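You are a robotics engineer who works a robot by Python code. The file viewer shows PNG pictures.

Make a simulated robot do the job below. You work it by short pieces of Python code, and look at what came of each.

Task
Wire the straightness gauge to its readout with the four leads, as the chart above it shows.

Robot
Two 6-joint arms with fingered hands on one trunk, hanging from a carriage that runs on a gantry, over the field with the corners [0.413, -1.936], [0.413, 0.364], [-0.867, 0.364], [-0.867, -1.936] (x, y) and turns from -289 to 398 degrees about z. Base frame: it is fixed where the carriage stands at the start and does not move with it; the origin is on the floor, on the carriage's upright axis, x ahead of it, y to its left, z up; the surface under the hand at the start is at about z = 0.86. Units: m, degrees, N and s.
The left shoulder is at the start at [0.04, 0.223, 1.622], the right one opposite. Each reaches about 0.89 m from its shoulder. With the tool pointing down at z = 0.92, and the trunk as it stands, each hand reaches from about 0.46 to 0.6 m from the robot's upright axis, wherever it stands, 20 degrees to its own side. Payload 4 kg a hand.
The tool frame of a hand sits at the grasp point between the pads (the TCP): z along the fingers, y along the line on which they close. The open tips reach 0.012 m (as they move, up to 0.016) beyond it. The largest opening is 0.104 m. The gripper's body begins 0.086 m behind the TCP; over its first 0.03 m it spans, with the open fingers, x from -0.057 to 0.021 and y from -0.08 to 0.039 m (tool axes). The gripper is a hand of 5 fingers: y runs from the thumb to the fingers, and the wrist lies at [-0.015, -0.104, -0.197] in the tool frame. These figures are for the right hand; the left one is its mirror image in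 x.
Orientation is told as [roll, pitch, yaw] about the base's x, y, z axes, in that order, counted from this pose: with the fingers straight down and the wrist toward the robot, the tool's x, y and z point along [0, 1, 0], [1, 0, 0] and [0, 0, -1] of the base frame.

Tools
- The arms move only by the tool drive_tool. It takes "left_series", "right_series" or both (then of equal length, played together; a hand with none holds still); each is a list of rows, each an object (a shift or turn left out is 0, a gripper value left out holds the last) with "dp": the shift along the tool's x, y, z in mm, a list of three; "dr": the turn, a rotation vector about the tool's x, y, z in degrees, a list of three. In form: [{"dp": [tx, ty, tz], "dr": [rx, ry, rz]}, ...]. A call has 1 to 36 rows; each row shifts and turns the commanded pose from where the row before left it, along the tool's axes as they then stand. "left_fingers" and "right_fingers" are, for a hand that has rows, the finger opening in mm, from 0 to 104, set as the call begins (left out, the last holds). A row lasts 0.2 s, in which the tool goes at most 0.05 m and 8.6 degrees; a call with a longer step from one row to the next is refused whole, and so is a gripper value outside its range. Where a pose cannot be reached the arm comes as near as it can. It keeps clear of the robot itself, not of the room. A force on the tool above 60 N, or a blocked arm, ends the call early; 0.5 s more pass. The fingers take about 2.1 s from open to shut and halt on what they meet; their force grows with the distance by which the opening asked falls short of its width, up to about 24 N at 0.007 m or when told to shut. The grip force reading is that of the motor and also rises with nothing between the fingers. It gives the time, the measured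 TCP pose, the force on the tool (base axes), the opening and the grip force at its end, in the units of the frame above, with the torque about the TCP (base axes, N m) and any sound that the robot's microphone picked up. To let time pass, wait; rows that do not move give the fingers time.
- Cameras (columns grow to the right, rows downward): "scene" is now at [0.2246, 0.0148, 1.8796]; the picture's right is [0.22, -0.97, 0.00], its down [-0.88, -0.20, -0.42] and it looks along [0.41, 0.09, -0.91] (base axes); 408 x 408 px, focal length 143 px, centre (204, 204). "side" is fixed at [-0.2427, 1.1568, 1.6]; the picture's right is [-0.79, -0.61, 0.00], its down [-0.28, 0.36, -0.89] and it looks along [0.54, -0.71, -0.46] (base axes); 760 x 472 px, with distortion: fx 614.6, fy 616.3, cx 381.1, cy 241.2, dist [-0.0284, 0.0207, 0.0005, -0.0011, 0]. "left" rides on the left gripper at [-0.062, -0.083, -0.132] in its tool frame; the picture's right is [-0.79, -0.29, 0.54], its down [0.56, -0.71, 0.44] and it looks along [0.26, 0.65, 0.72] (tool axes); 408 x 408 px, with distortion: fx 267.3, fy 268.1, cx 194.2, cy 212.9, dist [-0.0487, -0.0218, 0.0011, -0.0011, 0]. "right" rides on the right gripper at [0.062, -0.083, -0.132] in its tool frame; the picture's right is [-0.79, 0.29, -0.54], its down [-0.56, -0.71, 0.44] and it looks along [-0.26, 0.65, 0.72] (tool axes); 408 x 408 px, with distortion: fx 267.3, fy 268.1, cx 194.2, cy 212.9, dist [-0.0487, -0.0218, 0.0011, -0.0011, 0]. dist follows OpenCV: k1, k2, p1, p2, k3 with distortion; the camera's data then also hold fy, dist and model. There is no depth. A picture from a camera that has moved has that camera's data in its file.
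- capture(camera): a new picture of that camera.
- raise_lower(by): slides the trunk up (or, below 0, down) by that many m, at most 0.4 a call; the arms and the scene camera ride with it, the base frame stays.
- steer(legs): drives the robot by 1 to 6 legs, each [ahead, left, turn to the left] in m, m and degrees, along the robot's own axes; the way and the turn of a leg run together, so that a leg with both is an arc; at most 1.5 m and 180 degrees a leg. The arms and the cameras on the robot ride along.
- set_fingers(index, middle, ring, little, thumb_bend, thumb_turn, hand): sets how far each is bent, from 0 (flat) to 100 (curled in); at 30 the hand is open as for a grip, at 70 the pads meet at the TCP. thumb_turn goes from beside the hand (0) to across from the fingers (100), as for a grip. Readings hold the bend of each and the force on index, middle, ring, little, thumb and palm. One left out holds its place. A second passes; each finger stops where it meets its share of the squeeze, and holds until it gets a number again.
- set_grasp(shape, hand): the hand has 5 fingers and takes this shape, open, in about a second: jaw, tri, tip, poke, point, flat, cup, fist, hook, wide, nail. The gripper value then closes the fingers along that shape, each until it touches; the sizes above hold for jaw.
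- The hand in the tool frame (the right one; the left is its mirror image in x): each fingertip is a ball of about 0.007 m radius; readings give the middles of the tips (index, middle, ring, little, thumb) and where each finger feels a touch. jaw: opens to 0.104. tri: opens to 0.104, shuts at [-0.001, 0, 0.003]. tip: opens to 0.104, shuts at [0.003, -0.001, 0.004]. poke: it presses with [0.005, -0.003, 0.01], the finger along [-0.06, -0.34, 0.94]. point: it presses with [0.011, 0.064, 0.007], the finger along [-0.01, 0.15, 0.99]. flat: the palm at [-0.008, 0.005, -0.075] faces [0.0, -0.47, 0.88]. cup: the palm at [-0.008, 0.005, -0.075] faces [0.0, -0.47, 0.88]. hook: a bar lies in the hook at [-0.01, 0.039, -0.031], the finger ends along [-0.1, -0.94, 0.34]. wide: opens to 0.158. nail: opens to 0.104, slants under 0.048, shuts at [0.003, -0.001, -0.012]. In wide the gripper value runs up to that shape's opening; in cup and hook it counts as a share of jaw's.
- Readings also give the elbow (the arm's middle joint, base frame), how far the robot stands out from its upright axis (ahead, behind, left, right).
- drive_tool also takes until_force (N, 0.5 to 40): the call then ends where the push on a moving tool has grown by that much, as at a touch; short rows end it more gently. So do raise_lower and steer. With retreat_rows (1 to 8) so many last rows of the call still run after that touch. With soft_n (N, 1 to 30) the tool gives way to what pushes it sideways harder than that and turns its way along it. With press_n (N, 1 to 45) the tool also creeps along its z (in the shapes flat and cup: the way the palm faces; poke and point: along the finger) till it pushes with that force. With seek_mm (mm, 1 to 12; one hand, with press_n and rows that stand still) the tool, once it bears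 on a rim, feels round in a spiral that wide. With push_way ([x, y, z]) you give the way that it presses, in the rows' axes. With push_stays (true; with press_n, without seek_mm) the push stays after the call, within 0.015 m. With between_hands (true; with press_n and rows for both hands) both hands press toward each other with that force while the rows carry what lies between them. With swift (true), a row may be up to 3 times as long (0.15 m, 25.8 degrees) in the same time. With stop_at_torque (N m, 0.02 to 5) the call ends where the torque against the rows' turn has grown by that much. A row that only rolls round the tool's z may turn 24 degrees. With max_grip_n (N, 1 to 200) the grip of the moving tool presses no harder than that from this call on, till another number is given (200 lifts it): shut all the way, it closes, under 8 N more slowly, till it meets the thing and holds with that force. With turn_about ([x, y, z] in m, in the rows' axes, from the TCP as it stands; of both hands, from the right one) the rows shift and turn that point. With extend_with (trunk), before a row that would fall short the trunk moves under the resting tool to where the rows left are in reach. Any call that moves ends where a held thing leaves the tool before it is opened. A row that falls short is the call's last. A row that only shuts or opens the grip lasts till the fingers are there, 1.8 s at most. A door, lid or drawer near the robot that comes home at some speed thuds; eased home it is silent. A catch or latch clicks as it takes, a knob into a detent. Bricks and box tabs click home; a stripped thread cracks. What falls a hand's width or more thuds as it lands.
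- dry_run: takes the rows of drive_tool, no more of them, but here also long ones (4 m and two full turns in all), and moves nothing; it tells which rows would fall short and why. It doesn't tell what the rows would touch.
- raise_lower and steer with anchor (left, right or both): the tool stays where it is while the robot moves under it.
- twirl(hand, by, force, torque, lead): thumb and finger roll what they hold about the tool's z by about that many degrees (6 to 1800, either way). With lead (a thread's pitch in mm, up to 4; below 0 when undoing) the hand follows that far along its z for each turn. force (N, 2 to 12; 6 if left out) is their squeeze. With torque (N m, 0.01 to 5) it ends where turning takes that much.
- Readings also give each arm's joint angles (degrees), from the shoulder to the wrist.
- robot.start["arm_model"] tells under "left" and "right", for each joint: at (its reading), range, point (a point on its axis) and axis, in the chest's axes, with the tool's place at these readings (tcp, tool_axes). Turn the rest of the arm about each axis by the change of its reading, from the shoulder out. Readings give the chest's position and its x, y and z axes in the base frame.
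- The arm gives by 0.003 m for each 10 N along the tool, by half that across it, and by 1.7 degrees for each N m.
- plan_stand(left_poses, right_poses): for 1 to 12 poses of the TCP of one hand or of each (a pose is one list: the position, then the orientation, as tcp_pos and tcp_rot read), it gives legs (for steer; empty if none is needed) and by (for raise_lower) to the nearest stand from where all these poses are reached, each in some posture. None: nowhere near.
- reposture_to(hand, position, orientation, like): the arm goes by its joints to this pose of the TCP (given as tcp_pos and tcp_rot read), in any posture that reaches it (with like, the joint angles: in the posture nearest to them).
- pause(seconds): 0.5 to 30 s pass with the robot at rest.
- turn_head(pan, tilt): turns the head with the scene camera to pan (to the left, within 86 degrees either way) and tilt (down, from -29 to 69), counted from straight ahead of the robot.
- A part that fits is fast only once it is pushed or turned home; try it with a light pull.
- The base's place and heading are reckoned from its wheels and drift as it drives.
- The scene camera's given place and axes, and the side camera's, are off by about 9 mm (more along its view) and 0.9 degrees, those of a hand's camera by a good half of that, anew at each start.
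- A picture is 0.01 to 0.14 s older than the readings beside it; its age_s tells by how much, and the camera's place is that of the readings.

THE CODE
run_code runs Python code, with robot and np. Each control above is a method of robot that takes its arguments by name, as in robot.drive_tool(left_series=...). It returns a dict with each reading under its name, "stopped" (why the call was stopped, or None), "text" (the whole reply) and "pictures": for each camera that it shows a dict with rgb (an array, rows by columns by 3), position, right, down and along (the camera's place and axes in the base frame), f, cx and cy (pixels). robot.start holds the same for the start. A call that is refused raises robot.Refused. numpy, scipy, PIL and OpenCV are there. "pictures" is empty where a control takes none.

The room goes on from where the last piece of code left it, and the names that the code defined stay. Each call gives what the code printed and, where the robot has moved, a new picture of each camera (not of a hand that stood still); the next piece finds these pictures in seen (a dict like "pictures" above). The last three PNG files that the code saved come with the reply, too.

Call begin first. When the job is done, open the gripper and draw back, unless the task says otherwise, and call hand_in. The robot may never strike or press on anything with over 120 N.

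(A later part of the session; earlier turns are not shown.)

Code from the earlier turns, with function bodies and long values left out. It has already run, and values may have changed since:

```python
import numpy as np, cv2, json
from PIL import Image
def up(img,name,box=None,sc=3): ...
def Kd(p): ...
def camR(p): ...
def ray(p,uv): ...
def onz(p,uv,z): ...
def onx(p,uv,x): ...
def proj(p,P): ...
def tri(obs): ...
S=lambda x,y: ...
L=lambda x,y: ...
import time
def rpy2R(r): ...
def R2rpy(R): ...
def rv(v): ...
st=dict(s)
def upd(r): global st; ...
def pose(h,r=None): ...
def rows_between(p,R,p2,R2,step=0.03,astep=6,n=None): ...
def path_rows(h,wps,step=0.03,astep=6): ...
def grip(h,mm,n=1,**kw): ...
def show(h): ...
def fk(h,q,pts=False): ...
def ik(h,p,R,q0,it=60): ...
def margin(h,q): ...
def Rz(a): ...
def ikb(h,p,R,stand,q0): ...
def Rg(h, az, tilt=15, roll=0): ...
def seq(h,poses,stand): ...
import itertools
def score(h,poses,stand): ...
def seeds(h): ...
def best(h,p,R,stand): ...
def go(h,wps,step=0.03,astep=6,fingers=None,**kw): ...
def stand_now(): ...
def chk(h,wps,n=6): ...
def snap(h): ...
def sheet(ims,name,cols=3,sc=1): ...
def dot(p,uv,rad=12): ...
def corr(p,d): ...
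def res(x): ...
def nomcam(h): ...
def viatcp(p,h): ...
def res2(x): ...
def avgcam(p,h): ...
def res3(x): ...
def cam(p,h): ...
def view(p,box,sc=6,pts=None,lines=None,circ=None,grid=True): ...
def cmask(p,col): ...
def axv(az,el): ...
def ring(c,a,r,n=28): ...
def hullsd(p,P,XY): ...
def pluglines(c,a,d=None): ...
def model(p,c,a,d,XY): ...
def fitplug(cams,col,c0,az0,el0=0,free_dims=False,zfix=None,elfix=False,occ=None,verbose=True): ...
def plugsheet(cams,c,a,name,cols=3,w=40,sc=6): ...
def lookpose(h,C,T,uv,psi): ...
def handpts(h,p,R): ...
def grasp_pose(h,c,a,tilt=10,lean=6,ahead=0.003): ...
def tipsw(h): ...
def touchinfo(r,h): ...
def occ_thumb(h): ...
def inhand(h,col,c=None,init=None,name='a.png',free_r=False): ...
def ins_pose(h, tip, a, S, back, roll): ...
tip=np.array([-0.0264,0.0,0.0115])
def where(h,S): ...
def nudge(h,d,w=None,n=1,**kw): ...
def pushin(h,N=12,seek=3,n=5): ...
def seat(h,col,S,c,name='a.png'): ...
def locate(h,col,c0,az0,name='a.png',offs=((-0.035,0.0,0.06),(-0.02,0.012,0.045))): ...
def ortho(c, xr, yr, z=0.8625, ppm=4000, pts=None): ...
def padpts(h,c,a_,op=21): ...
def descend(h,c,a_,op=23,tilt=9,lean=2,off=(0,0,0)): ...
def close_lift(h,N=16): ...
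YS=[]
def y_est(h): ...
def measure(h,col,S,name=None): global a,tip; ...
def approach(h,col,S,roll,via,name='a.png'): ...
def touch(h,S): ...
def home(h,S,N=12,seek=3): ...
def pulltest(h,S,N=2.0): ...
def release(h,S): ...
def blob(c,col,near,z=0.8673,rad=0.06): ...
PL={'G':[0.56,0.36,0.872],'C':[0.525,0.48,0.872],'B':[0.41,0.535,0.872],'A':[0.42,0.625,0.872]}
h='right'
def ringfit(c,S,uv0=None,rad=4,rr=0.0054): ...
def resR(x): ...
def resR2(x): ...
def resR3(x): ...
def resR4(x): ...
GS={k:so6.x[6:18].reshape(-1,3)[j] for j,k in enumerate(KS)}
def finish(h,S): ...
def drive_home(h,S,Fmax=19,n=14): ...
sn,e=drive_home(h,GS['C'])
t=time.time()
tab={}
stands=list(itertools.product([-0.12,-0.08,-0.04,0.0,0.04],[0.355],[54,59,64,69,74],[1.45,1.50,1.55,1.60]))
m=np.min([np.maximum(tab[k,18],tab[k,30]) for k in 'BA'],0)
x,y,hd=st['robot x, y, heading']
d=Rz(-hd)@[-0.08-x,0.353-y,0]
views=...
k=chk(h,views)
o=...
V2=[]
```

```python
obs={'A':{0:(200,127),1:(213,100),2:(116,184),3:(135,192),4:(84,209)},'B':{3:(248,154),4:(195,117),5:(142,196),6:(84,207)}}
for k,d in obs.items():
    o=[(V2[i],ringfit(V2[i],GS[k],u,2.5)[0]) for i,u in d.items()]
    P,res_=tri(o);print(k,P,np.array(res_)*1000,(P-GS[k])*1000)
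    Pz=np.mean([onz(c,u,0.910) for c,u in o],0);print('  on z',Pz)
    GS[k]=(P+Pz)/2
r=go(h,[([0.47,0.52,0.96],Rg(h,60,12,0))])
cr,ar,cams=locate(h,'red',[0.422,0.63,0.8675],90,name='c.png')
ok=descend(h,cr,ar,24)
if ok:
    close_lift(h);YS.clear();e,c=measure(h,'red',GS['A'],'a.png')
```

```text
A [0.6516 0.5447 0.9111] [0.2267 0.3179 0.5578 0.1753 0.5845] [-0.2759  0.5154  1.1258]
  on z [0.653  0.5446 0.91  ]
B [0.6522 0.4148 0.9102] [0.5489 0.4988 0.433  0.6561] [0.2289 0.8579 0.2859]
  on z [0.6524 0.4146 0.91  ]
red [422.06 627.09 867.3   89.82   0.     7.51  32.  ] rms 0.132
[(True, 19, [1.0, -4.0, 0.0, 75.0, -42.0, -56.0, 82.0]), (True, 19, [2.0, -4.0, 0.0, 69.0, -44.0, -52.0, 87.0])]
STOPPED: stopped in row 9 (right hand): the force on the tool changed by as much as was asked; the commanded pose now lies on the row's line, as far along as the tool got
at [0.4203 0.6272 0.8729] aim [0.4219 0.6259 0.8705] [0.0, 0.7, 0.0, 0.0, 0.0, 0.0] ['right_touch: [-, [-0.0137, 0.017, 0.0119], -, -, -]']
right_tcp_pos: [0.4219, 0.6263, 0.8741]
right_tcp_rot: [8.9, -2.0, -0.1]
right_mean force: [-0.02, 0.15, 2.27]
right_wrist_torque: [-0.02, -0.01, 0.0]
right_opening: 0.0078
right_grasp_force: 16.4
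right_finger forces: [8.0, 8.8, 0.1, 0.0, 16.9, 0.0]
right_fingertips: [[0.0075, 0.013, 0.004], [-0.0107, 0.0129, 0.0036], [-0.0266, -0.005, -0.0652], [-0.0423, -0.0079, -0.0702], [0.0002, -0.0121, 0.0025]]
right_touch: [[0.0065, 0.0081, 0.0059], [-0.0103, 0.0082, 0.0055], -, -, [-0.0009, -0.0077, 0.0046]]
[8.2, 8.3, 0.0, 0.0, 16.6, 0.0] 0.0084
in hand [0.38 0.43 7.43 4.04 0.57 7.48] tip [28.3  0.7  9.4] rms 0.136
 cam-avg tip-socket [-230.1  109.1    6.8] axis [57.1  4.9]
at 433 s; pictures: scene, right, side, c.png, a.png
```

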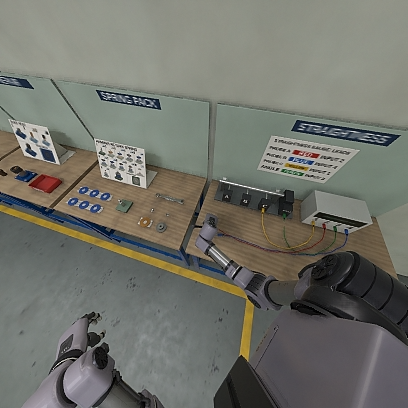

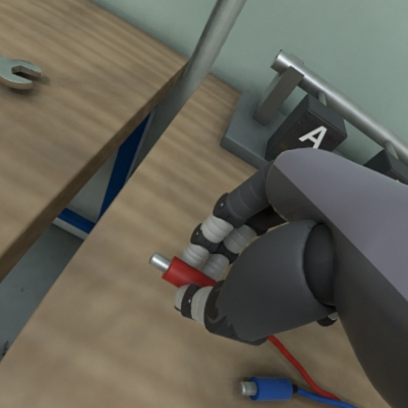

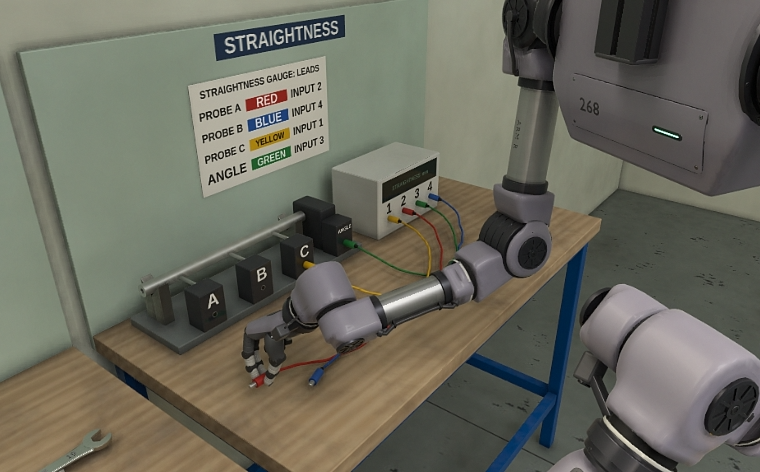

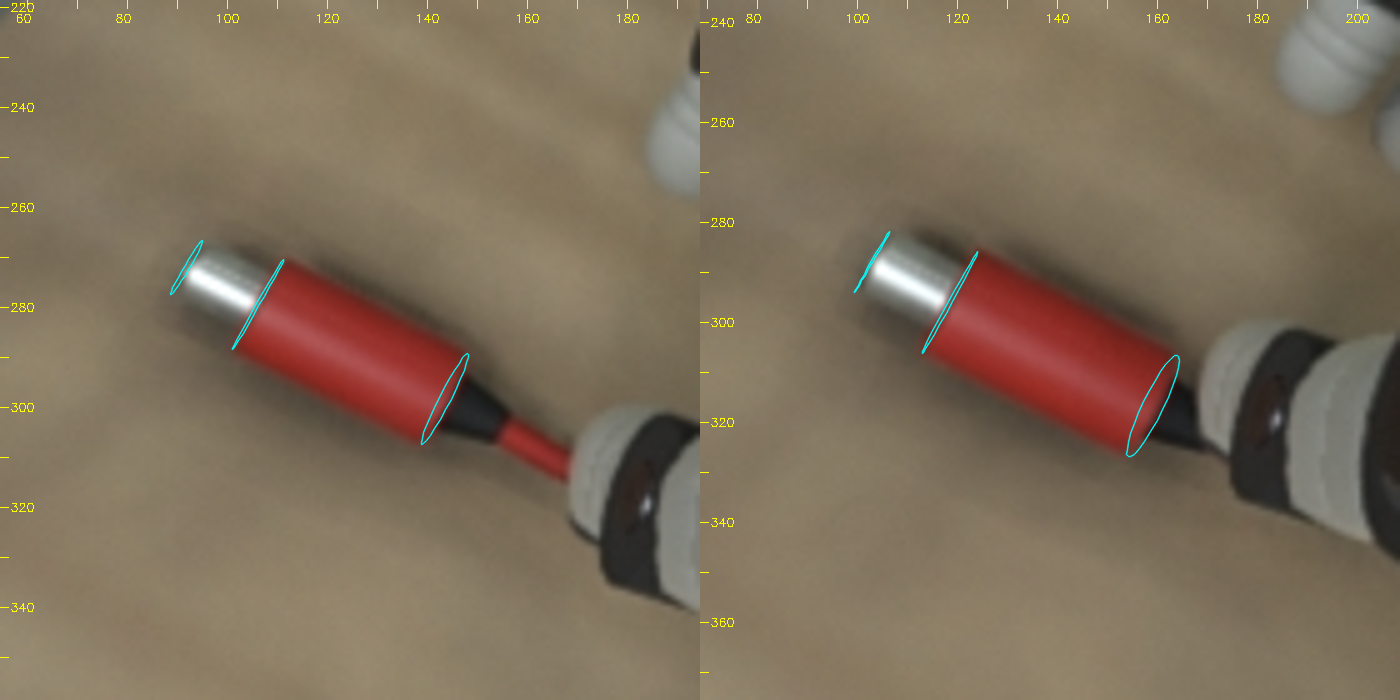

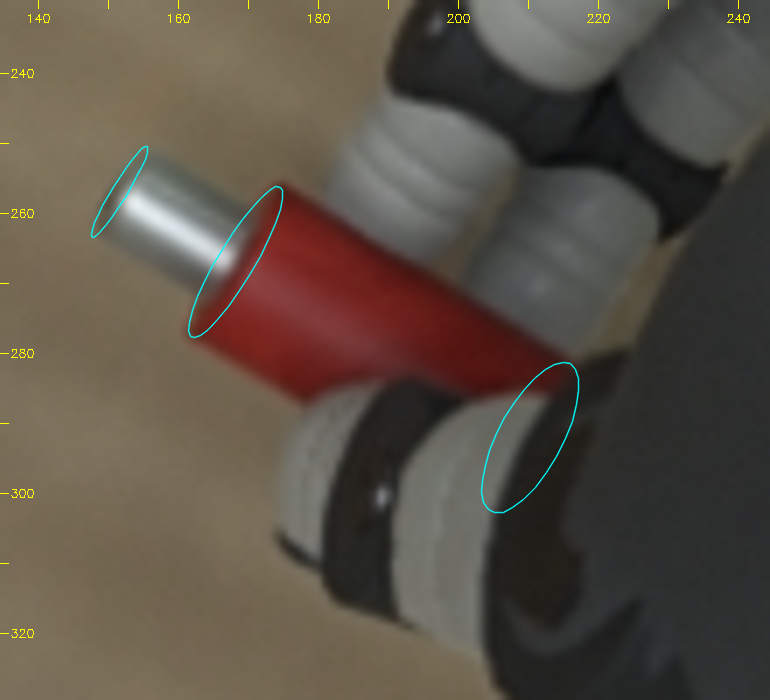

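```python
ok=approach(h,'red',GS['A'],22,[([0.47,0.605,0.92],Rg(h,65,8,4)),([0.53,0.565,0.92],Rg(h,25,7,15))])
if ok:
    c=approach.c40;u,v=ringfit(c,GS['A']);print(proj(c,GS['A'])[0],u,v)
    nudge(h,[0,-0.6,-0.6]);e=touch(h,GS['A'])
```

```text
[(True, 19, [9.0, 1.0, 0.0, 74.0, -33.0, -76.0, 96.0]), (True, 24, [17.0, 11.0, 0.0, 65.0, -11.0, -91.0, 127.0]), (True, 24, [24.0, 19.0, 0.0, 55.0, 6.0, -90.0, 144.0]), (True, 26, [37.0, 21.0, 0.0, 31.0, 4.0, -79.0, 138.0])]
[0.43, -0.19, -0.34]
in hand [-0.42  0.44  7.57  7.2   0.55  7.47] tip [27.4  0.7 11.1] rms 0.118
 cam-avg tip-socket [-40.1   2.   -0.7] axis [ 1.2 -2.9]
in hand [-0.43  0.44  7.58  7.47  0.58  7.47] tip [27.3  0.7 11.2] rms 0.118
 cam-avg tip-socket [-7.6 -0.6  0. ] axis [ 0.1 -0.4]
tip-socket mm [-5.4 -0.7 -1.1] axis deg [ 0.1 -0.5] F [0.43, -0.19, -0.34] [-0.2, -0.5, -0.2] fingers [7.4, 8.6, 0.1, 0.1, 16.1, 0.0]
[ 95.616  220.4955] [ 91.116  220.0955] 4.90345882760036
STOPPED: stopped in row 11 (right hand): the force on the tool changed by as much as was asked; the commanded pose now lies on the row's line, as far along as the tool got
None
tip-socket mm [ 2.5 -0.6 -0.1] axis deg [ 0.1 -0.5] F [0.43, -0.19, -0.34] [-2.4, 0.1, 1.4] fingers [7.1, 7.9, 0.1, 0.1, 15.2, 0.1]
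at 444 s; pictures: scene, right, side, a.png
```

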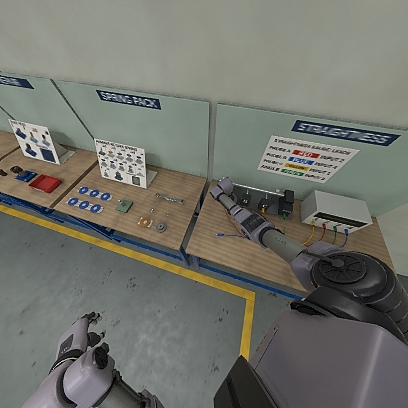

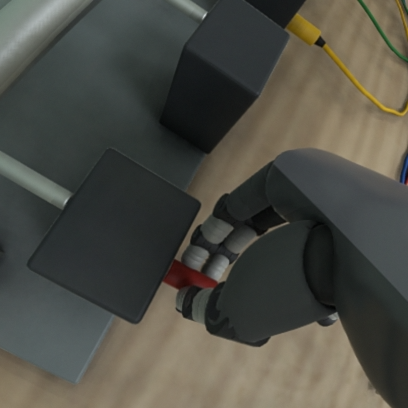

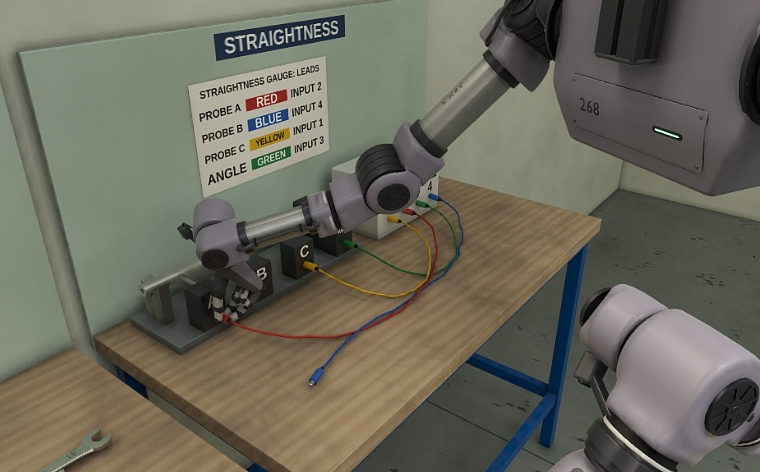

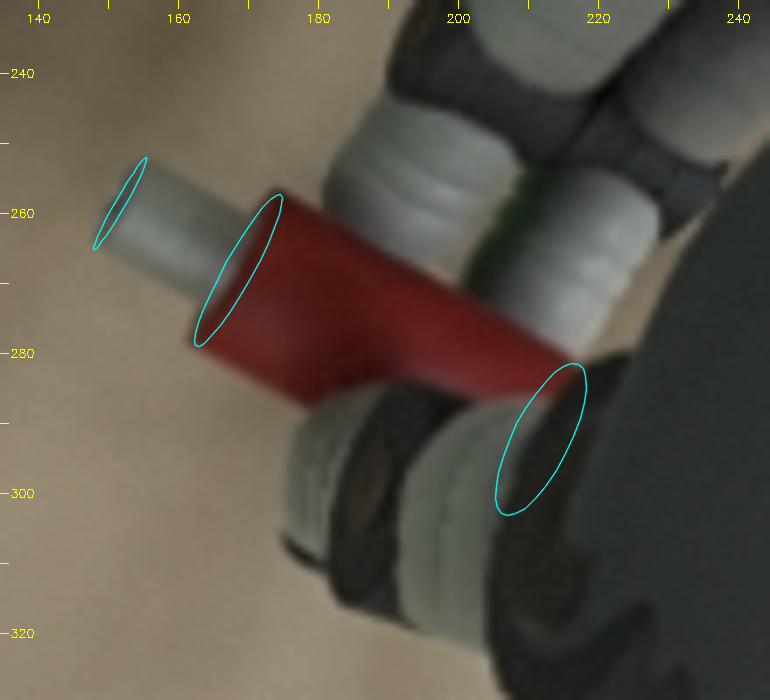

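```python
sn,e=drive_home(h,GS['A']);print(sn)
if sn and e[0]>9 and release(h,GS['A']):
    wps=[([0.56,0.54,0.975],Rg(h,25,28,10))];print(chk(h,wps))
    r=go(h,wps);upd(robot.pause(seconds=0.5))
    c5=cam(snap(h),h);seat(h,'red',GS['A'],c5)
```

```text
tip-socket mm [ 2.4 -0.6 -0.2] axis deg [ 0.1 -0.5] F [-1.18, -0.31, 0.06] [-1.5, 0.5, -0.6] fingers [7.3, 7.7, 0.0, 0.0, 15.2, 0.0]
tip-socket mm [ 4.4 -0.4 -0.4] axis deg [ 0.1 -0.6] F [-4.6, -0.42, 1.1] [-4.9, -0.5, 0.8] fingers [7.6, 7.5, 0.0, 0.0, 15.2, 0.0]
tip-socket mm [ 6.1 -0.9 -0.4] axis deg [ 0.1 -0.7] F [-5.18, -0.38, 0.33] [-5.3, -0.1, -0.8] fingers [7.3, 7.6, 0.1, 0.1, 14.8, 0.1]
tip-socket mm [ 6.  -1.3 -1.1] axis deg [ 0.3 -0.7] F [-7.62, -0.25, 0.6] [-8.4, -0.4, 1.3] fingers [7.3, 7.9, 0.0, 0.0, 15.1, 0.0]
tip-socket mm [ 7.6 -0.3 -1.5] axis deg [ 0.  -0.8] F [-11.07, -0.66, 1.7] [-11.3, 0.0, 2.2] fingers [8.1, 7.9, 0.0, 0.1, 15.9, 0.0]
tip-socket mm [ 9.9 -1.7 -1.4] axis deg [ 0.  -0.8] F [-10.97, 0.49, 0.59] [-10.8, 0.3, 1.0] fingers [7.4, 7.3, 0.0, 0.0, 15.5, 0.0]
heard snap
tip-socket mm [12.6 -1.2 -1.6] axis deg [ 0.1 -0.8] F [-12.31, -0.69, 0.58] [-12.3, -0.2, 0.9] fingers [8.4, 7.3, 0.0, 0.0, 15.3, 0.0]
True
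-0.1 [-12.42, -0.65, 0.47] | -2.5 [-6.85, 1.23, -2.2] | -2.9 [-2.89, 1.33, -3.85] | -2.3 [-1.13, 1.63, -4.79] | -2.2 [2.25, 1.42, -5.87] | 
tip-socket mm [10.5 -0.1 -0. ] axis deg [ 0.  -0.4] F [-3.0, 1.1, -3.14] [-3.3, 1.4, -2.2] fingers [6.7, 7.6, 0.0, 0.0, 14.2, 0.1]
[0.1, 0.0, 0.0, 0.0, 0.1, 0.1] 0.0318
SHORT [ 0.     -0.0019  0.0046]
clock: 463.3
left_tcp_pos: [-0.1411, 0.8411, 1.1214]
left_tcp_rot: [-0.4, -0.1, 61.9]
left_ft_force: [0.3, -0.5, -0.5]
left_wrist_torque: [0.01, 0.0, 0.01]
left_opening: 0.0311
left_grasp_force: 0.0
left_shape: tri
left_bend: [59.0, 59.0, 95.0, 96.0, 57.0, 100.0]
left_finger forces: [0.1, 0.0, 0.0, 0.1, 0.0, 0.0]
left_fingertips: [[-0.0066, 0.0214, 0.004], [0.0097, 0.0219, 0.0043], [0.026, -0.007,
[(True, 18, [7.0, 11.0, 0.0, 80.0, -26.0, -86.0, 139.0])]
red [637.38 544.09 910.55   0.94   0.     7.51  32.  ] rms 0.138
front of body - face, mm: [ 1.  -0.3 -0. ]
at 465 s; pictures: scene, right, side, a.png
```

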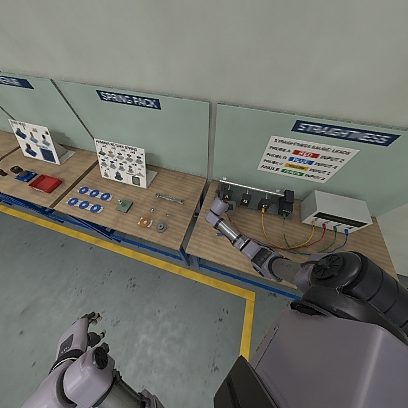

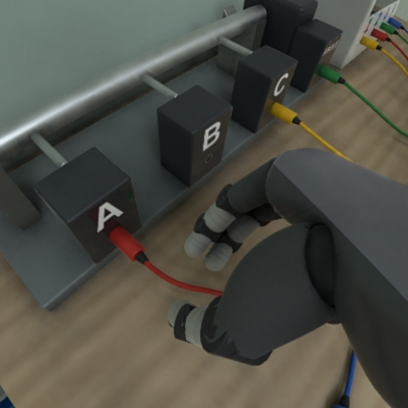

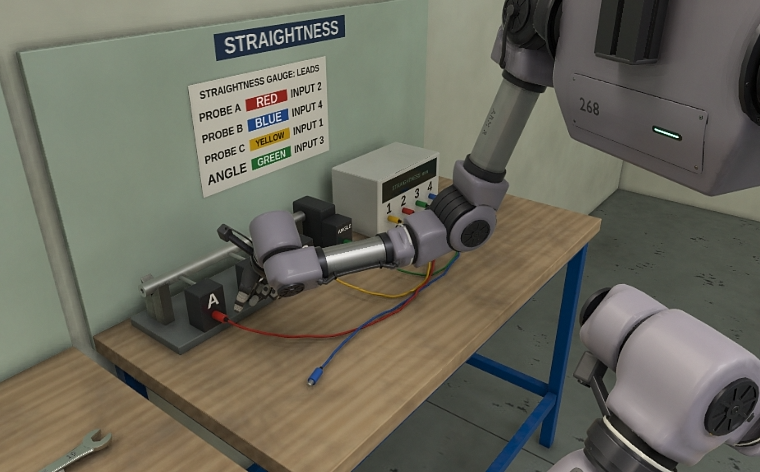

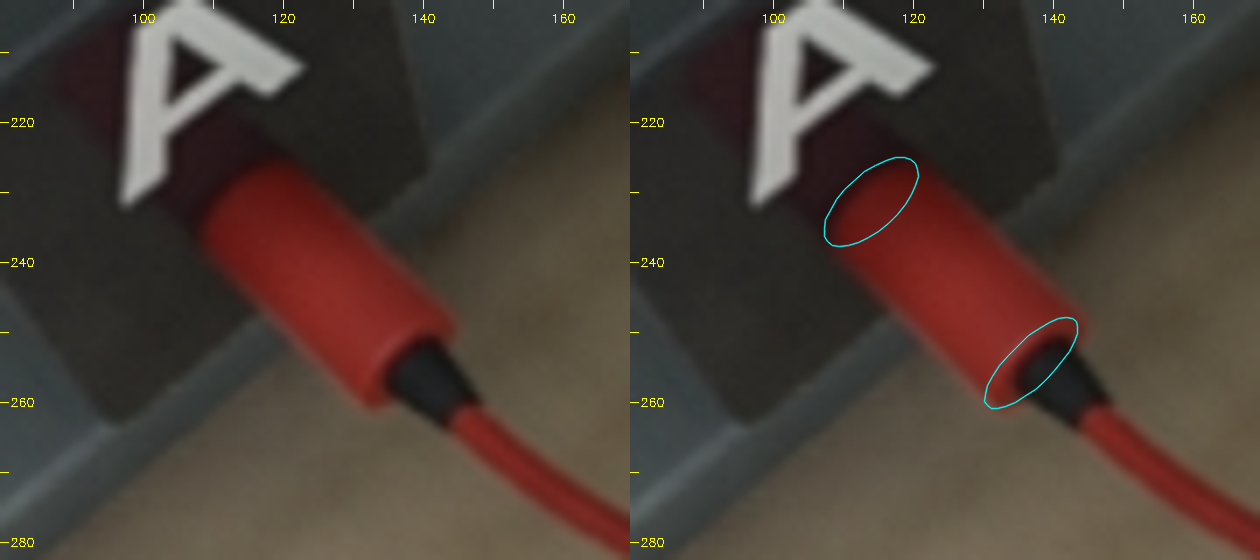

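```python
wps=[([0.48,0.50,0.98],Rg(h,65,15,0)),([0.41,0.48,0.95],Rg(h,105,9,-2))];print(chk(h,wps))
r=go(h,wps);upd(robot.pause(seconds=0.5));c6=cam(snap(h),h)
c0,az=blob(c6,'blue',[0.40,0.525,0.867],rad=0.04);az=az if az>0 else az+180;print(c0,az)
cb,ab,cams=locate(h,'blue',c0,az,name='c.png')
Image.fromarray(ortho(cams[0],(0.34,0.52),(0.40,0.62),ppm=4000,pts=padpts(h,cb,ab,24))).save('b.png')
```

```text
[(True, 29, [-11.0, 10.0, 0.0, 102.0, -28.0, -79.0, 98.0]), (True, 33, [-26.0, 11.0, 0.0, 110.0, -20.0, -55.0, 65.0])]
[0.3996 0.5237 0.8673] 107.88120668287172
blue [399.72 523.36 867.3  107.88   0.     7.53  32.02] rms 0.195
at 471 s; pictures: scene, right, side, c.png, b.png
```

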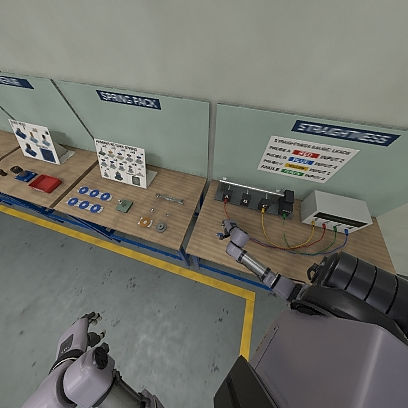

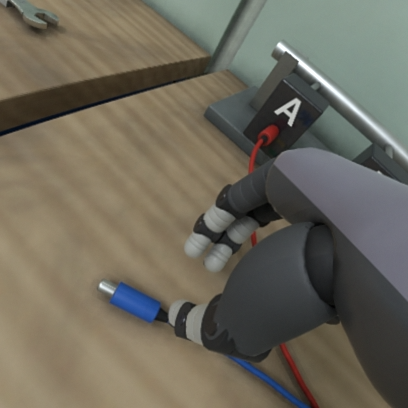

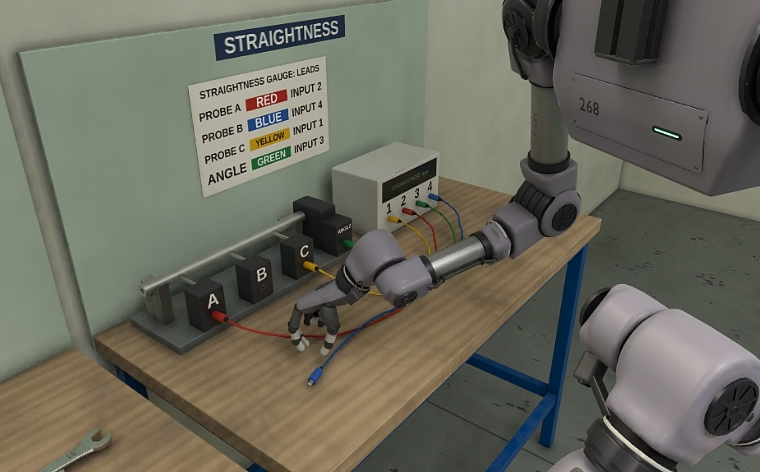

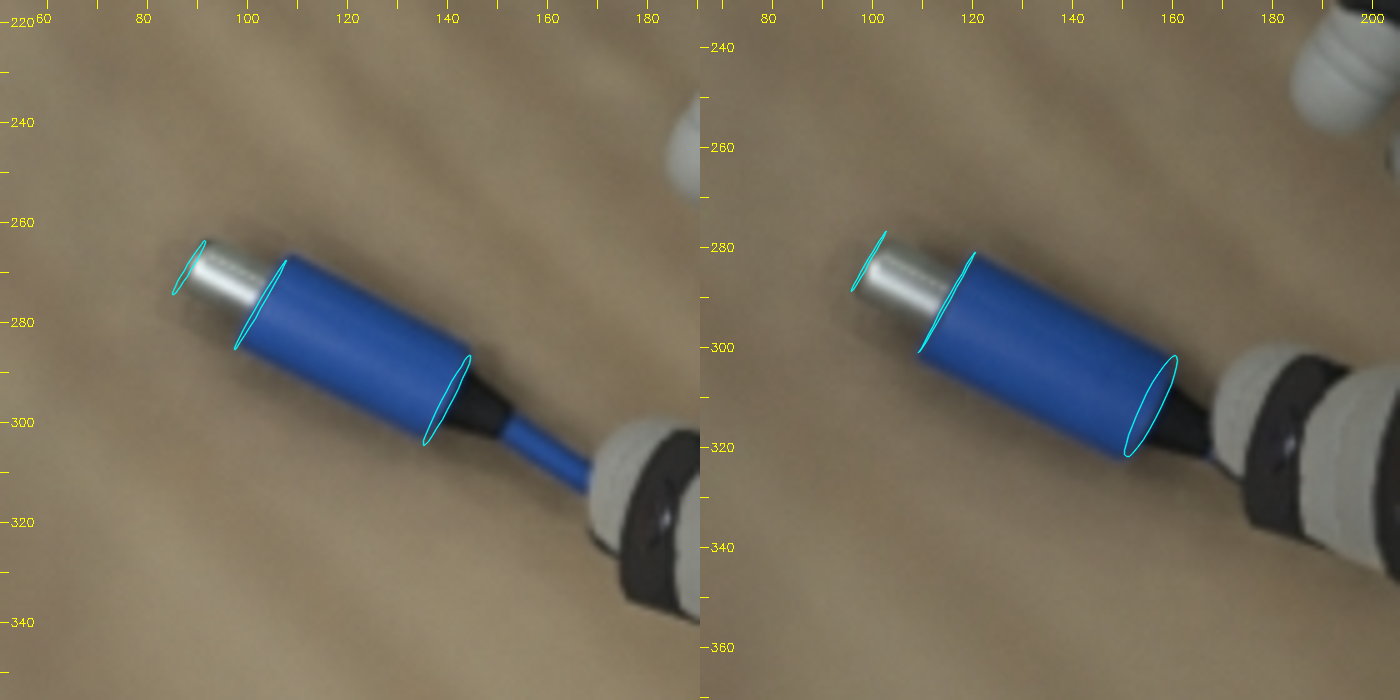

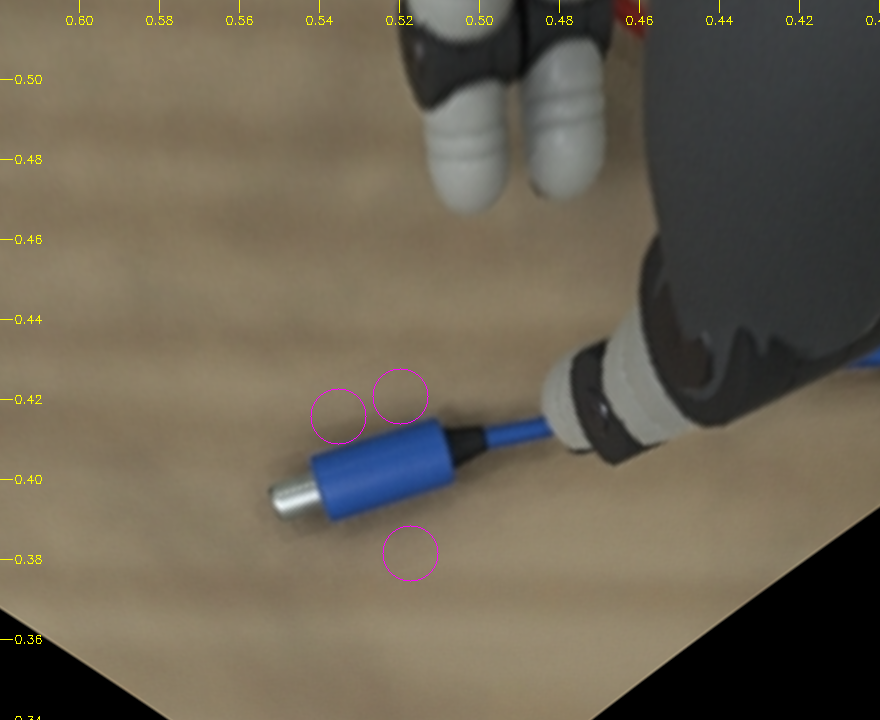

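```python
ok=descend(h,cb,ab,24)
if ok:
    close_lift(h);YS.clear();e,c=measure(h,'blue',GS['B'],'b.png')
    ok=min(st[h+'_finger forces'][:2])>3 and abs(tip[0]-0.026)<0.004
if ok: ok=approach(h,'blue',GS['B'],20,[([0.45,0.49,0.935],Rg(h,70,9,4)),([0.53,0.435,0.93],Rg(h,25,9,14))])
if ok:
    nudge(h,[0,-0.6,-0.6]);e=touch(h,GS['B'])
```

```text
[(True, 27, [-19.0, 4.0, 0.0, 95.0, -25.0, -46.0, 63.0]), (True, 27, [-18.0, 4.0, 0.0, 89.0, -28.0, -41.0, 66.0])]
STOPPED: stopped in row 9 (right hand): the force on the tool changed by as much as was asked; the commanded pose now lies on the row's line, as far along as the tool got
at [0.4015 0.5209 0.8737] aim [0.4    0.5222 0.8705] [0.0, 0.4, 0.1, 0.1, 0.0, 0.0] ['right_touch: [-, [-0.0132, 0.0163, 0.0121], -, -, -]']
right_tcp_pos: [0.4015, 0.5208, 0.874]
right_tcp_rot: [8.7, -1.6, 17.4]
right_mean force: [0.02, 0.04, 0.96]
right_wrist_torque: [-0.01, 0.01, 0.05]
right_opening: 0.0102
right_grasp_force: 15.7
right_finger forces: [8.1, 6.3, 0.0, 0.0, 14.7, 0.0]
right_fingertips: [[0.0061, 0.0102, 0.0037], [-0.0103, 0.0106, 0.0039], [-0.0272, -0.0065, -0.0629], [-0.0426, -0.0098, -0.0664], [-0.0001, -0.0147, 0.0026]]
right_touch: [[0.0061, 0.006, 0.0045], [-0.0096, 0.0048, 0.0032], -, -, [-0.0001, -0.0104, 0.0041]]
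[7.8, 6.2, 0.1, 0.0, 13.8, 0.0] 0.0103
in hand [ 0.4  -2.25  7.28 10.73  0.34  7.51] tip [27.9 -2.1 12.5] rms 0.084
 cam-avg tip-socket [-263.6  134.9    6. ] axis [54.7 -2.1]
[(True, 28, [-12.0, 8.0, 0.0, 98.0, -25.0, -76.0, 92.0]), (True, 22, [-5.0, 24.0, 0.0, 90.0, 1.0, -93.0, 131.0]), (True, 19, [-1.0, 30.0, 0.0, 79.0, 14.0, -90.0, 153.0]), (True, 20, [8.0, 32.0, 0.0, 66.0, 14.0, -85.0, 147.0])]
[-0.03, -0.4, -0.15]
in hand [ 0.7  -2.12  7.04 10.04  0.51  7.5 ] tip [28.3 -1.9 11.9] rms 0.091
 cam-avg tip-socket [-37.7   0.8  -1.8] axis [-0.2  0.6]
in hand [ 0.69 -2.12  7.03  9.97  0.54  7.49] tip [28.3 -1.9 11.9] rms 0.095
 cam-avg tip-socket [-7.9 -0.3 -2.2] axis [-0.1  0.1]
tip-socket mm [-4.8 -0.8  0.3] axis deg [-0.   0.1] F [-0.03, -0.4, -0.15] [0.2, -0.5, -0.4] fingers [7.4, 7.0, 0.0, 0.0, 13.6, 0.0]
STOPPED: stopped in row 12 (right hand): the force on the tool changed by as much as was asked; the commanded pose now lies on the row's line, as far along as the tool got
None
tip-socket mm [ 3.7 -0.5 -0.1] axis deg [ 0.2 -0.1] F [-0.03, -0.4, -0.15] [-1.3, 0.3, 0.5] fingers [7.1, 6.8, 0.0, 0.0, 13.7, 0.0]
at 491 s; pictures: scene, right, side, b.png, a.png
```

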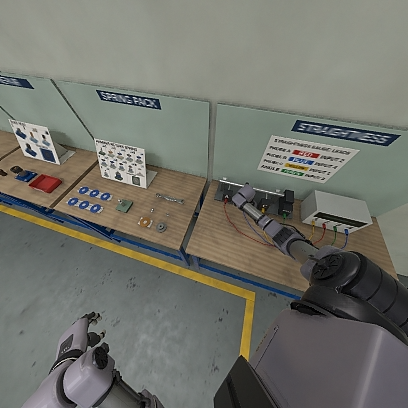

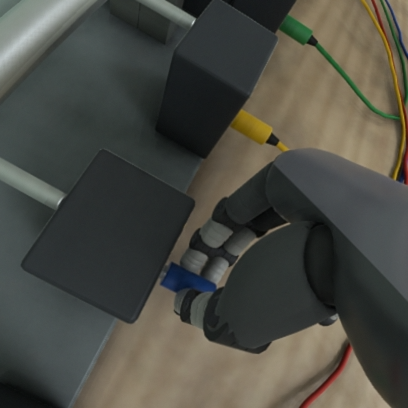

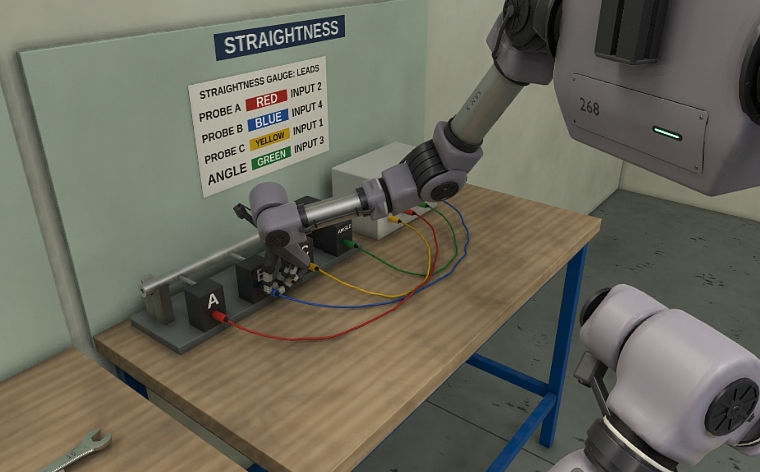

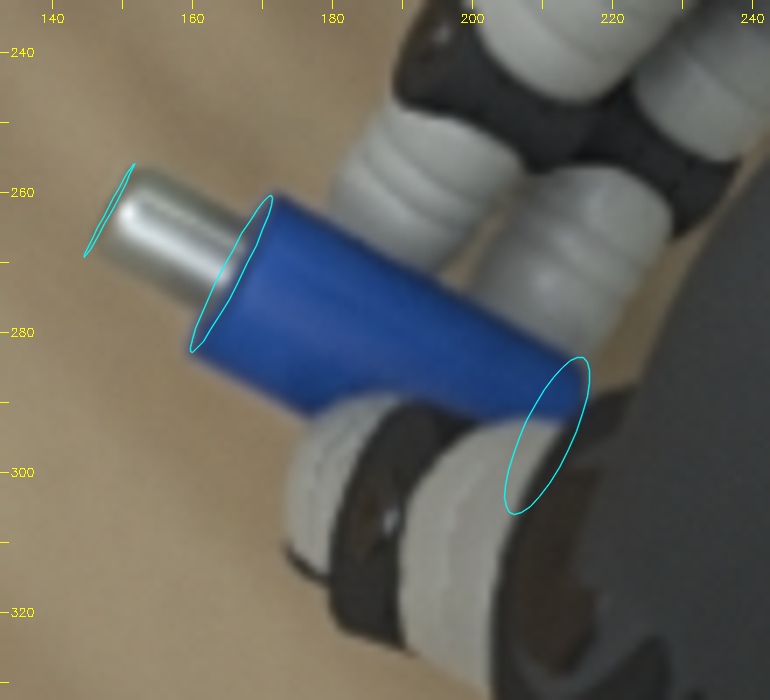

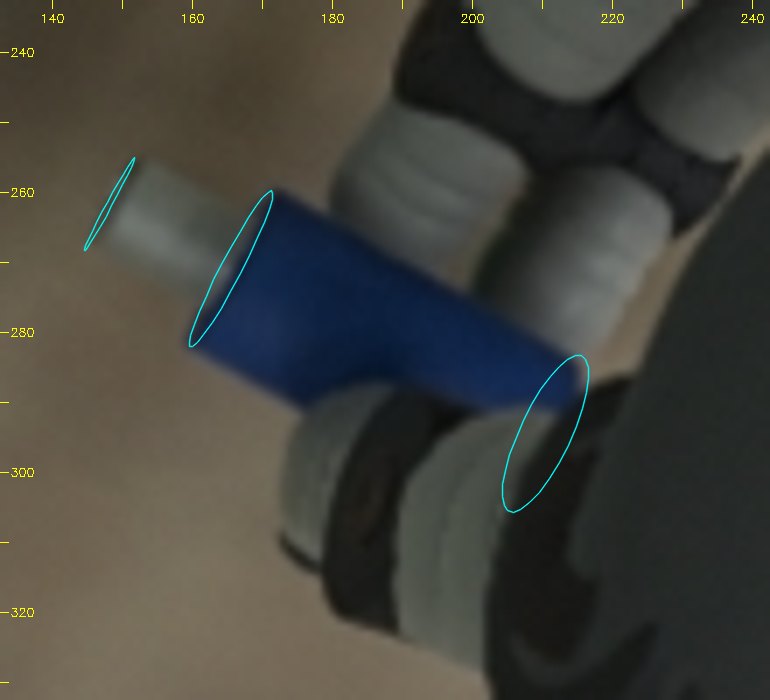

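```python
sn,e=drive_home(h,GS['B']);print(sn)
if sn and e[0]>9 and release(h,GS['B']):
    wps=[([0.56,0.42,0.98],Rg(h,25,28,10))];print(chk(h,wps))
    r=go(h,wps);upd(robot.pause(seconds=0.5))
    c5=cam(snap(h),h);seat(h,'blue',GS['B'],c5)
```

```text
tip-socket mm [ 3.6 -0.4 -0.1] axis deg [ 0.2 -0.1] F [-1.54, 0.67, 0.64] [-2.7, 1.0, -0.3] fingers [7.0, 6.6, 0.0, 0.1, 13.8, 0.1]
tip-socket mm [ 6.3  0.3 -0.3] axis deg [ 0.1 -0.2] F [-3.54, -0.15, 0.26] [-3.2, -0.1, 0.1] fingers [7.4, 6.8, 0.0, 0.1, 13.9, 0.0]
tip-socket mm [ 5.4  0.2 -0.8] axis deg [-0.1 -0.3] F [-6.08, -0.35, 0.41] [-5.6, 0.0, 0.9] fingers [7.3, 7.0, 0.0, 0.1, 14.0, 0.0]
tip-socket mm [ 7.1 -1.  -0.6] axis deg [-0.1 -0.3] F [-7.86, -0.23, 0.85] [-7.9, -0.9, 0.8] fingers [7.5, 7.4, 0.0, 0.0, 14.5, 0.0]
tip-socket mm [ 8.1 -1.5 -2.2] axis deg [-0.  -0.3] F [-10.15, 0.06, 1.77] [-10.5, -0.5, 2.0] fingers [7.4, 7.1, 0.0, 0.0, 14.8, 0.0]
heard snap
tip-socket mm [11.4 -1.5 -0.7] axis deg [-0.  -0.3] F [-9.01, 0.86, 0.35] [-9.6, 0.3, 0.6] fingers [7.0, 7.0, 0.1, 0.0, 14.3, 0.0]
True
0.0 [-8.93, 0.81, 0.16] | -0.5 [-5.17, 1.51, -0.98] | -1.5 [-1.52, 1.02, -1.35] | -1.6 [1.33, 2.12, -3.02] | -1.3 [3.59, 0.9, -3.38] | 
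tip-socket mm [11.7 -0.2  1.5] axis deg [ 0.1 -0.1] F [-1.59, 0.9, -1.47] [-2.0, 2.0, -2.0] fingers [6.3, 7.1, 0.0, 0.0, 13.2, 0.0]
[0.0, 0.0, 0.1, 0.0, 0.1, 0.1] 0.0304
[(True, 19, [-12.0, 25.0, 0.0, 98.0, -12.0, -87.0, 145.0])]
blue [639.13 415.39 910.13  -0.07   0.     7.54  32.01] rms 0.282
front of body - face, mm: [2.8 0.6 0. ]
at 511 s; pictures: scene, right, side, a.png
```

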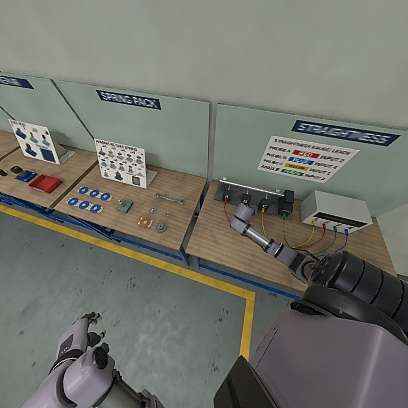

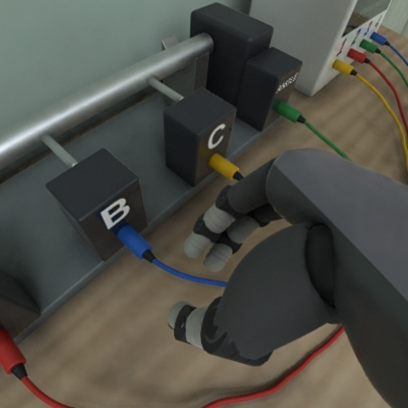

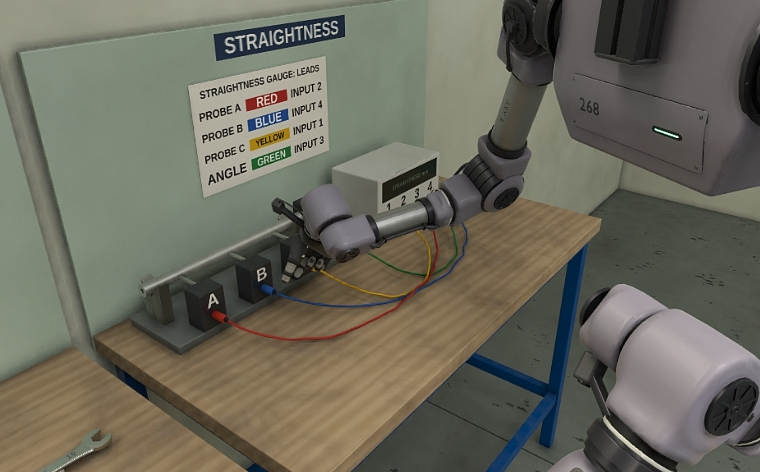

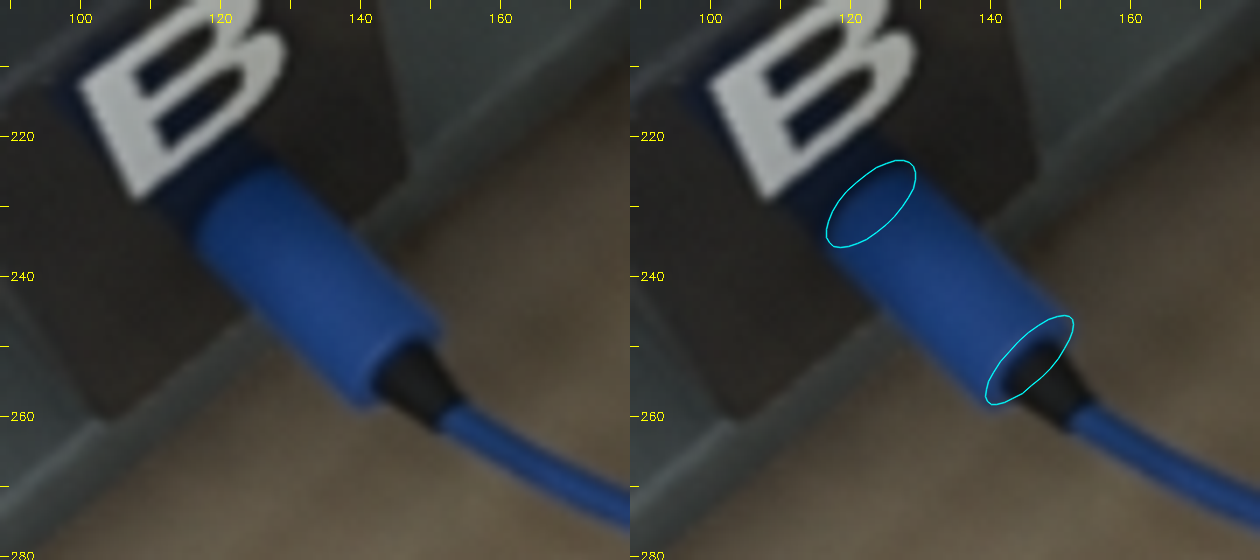

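```python
wps=[([0.50,0.42,1.04],Rg(h,50,15,0)),([0.42,0.42,1.10],Rg(h,100,5,0))];print(chk(h,wps))
r=go(h,wps)
x,y,hd=st['robot x, y, heading']
r=upd(robot.steer(legs=[[0,0,15-hd]]));print(stand_now());show('right');show('left')
views=[([0.53,-0.12,0.99],Rg(h,55,25,0)),([0.54,0.02,0.99],Rg(h,35,25,10))]
k=chk(h,views);print(k)
V3=[]
if all(o[0] and o[1]>3 for o in k):
    for p,R in views:
        r=go(h,[(p,R)]);upd(robot.pause(seconds=0.5));V3.append(cam(snap(h),h))
    sheet(V3,'a.png',2,2.0)
```

```text
[(True, 18, [-18.0, 24.0, 0.0, 116.0, -17.0, -97.0, 113.0]), (True, 4, [-39.0, 40.0, 0.0, 140.0, -6.0, -83.0, 85.0])]
(-0.0807, 0.3577, np.float64(14.945072562507171), 1.4922)
right tcp_pos=[0.304, 0.0327, 1.1009] tcp_rot=[5.0, 0.0, -37.4] ft_force=[-0.6, -0.8, -0.5] wrist_torque=[0.05, 0.0, 0.01] opening=0.0304 grasp_force=0.1 finger forces=[0.0, 0.0, 0.0, 0.0, 0.0, 0.0] joint angles=[-38.4, 39.9, 0.0, 140.1, -5.9, -84.0, 84.4]
left tcp_pos=[0.2332, 0.7307, 1.1224] tcp_rot=[-0.3, 0.0, 14.7] ft_force=[0.1, -0.1, 0.4] wrist_torque=[-0.01, 0.0, 0.01] opening=0.0311 grasp_force=0.2 finger forces=[0.0, 0.0, 0.0, 0.0, 0.1, 0.0] joint angles=[-6.1, 4.5, 0.0, 135.2, 3.6, -92.0, 3.2]
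[(True, 12, [-5.0, 45.0, 0.0, 76.0, 34.0, -33.0, 57.0]), (True, 37, [4.0, 25.0, 0.0, 86.0, 5.0, -61.0, 84.0])]
at 521 s; pictures: scene, right, left, side, a.png
```

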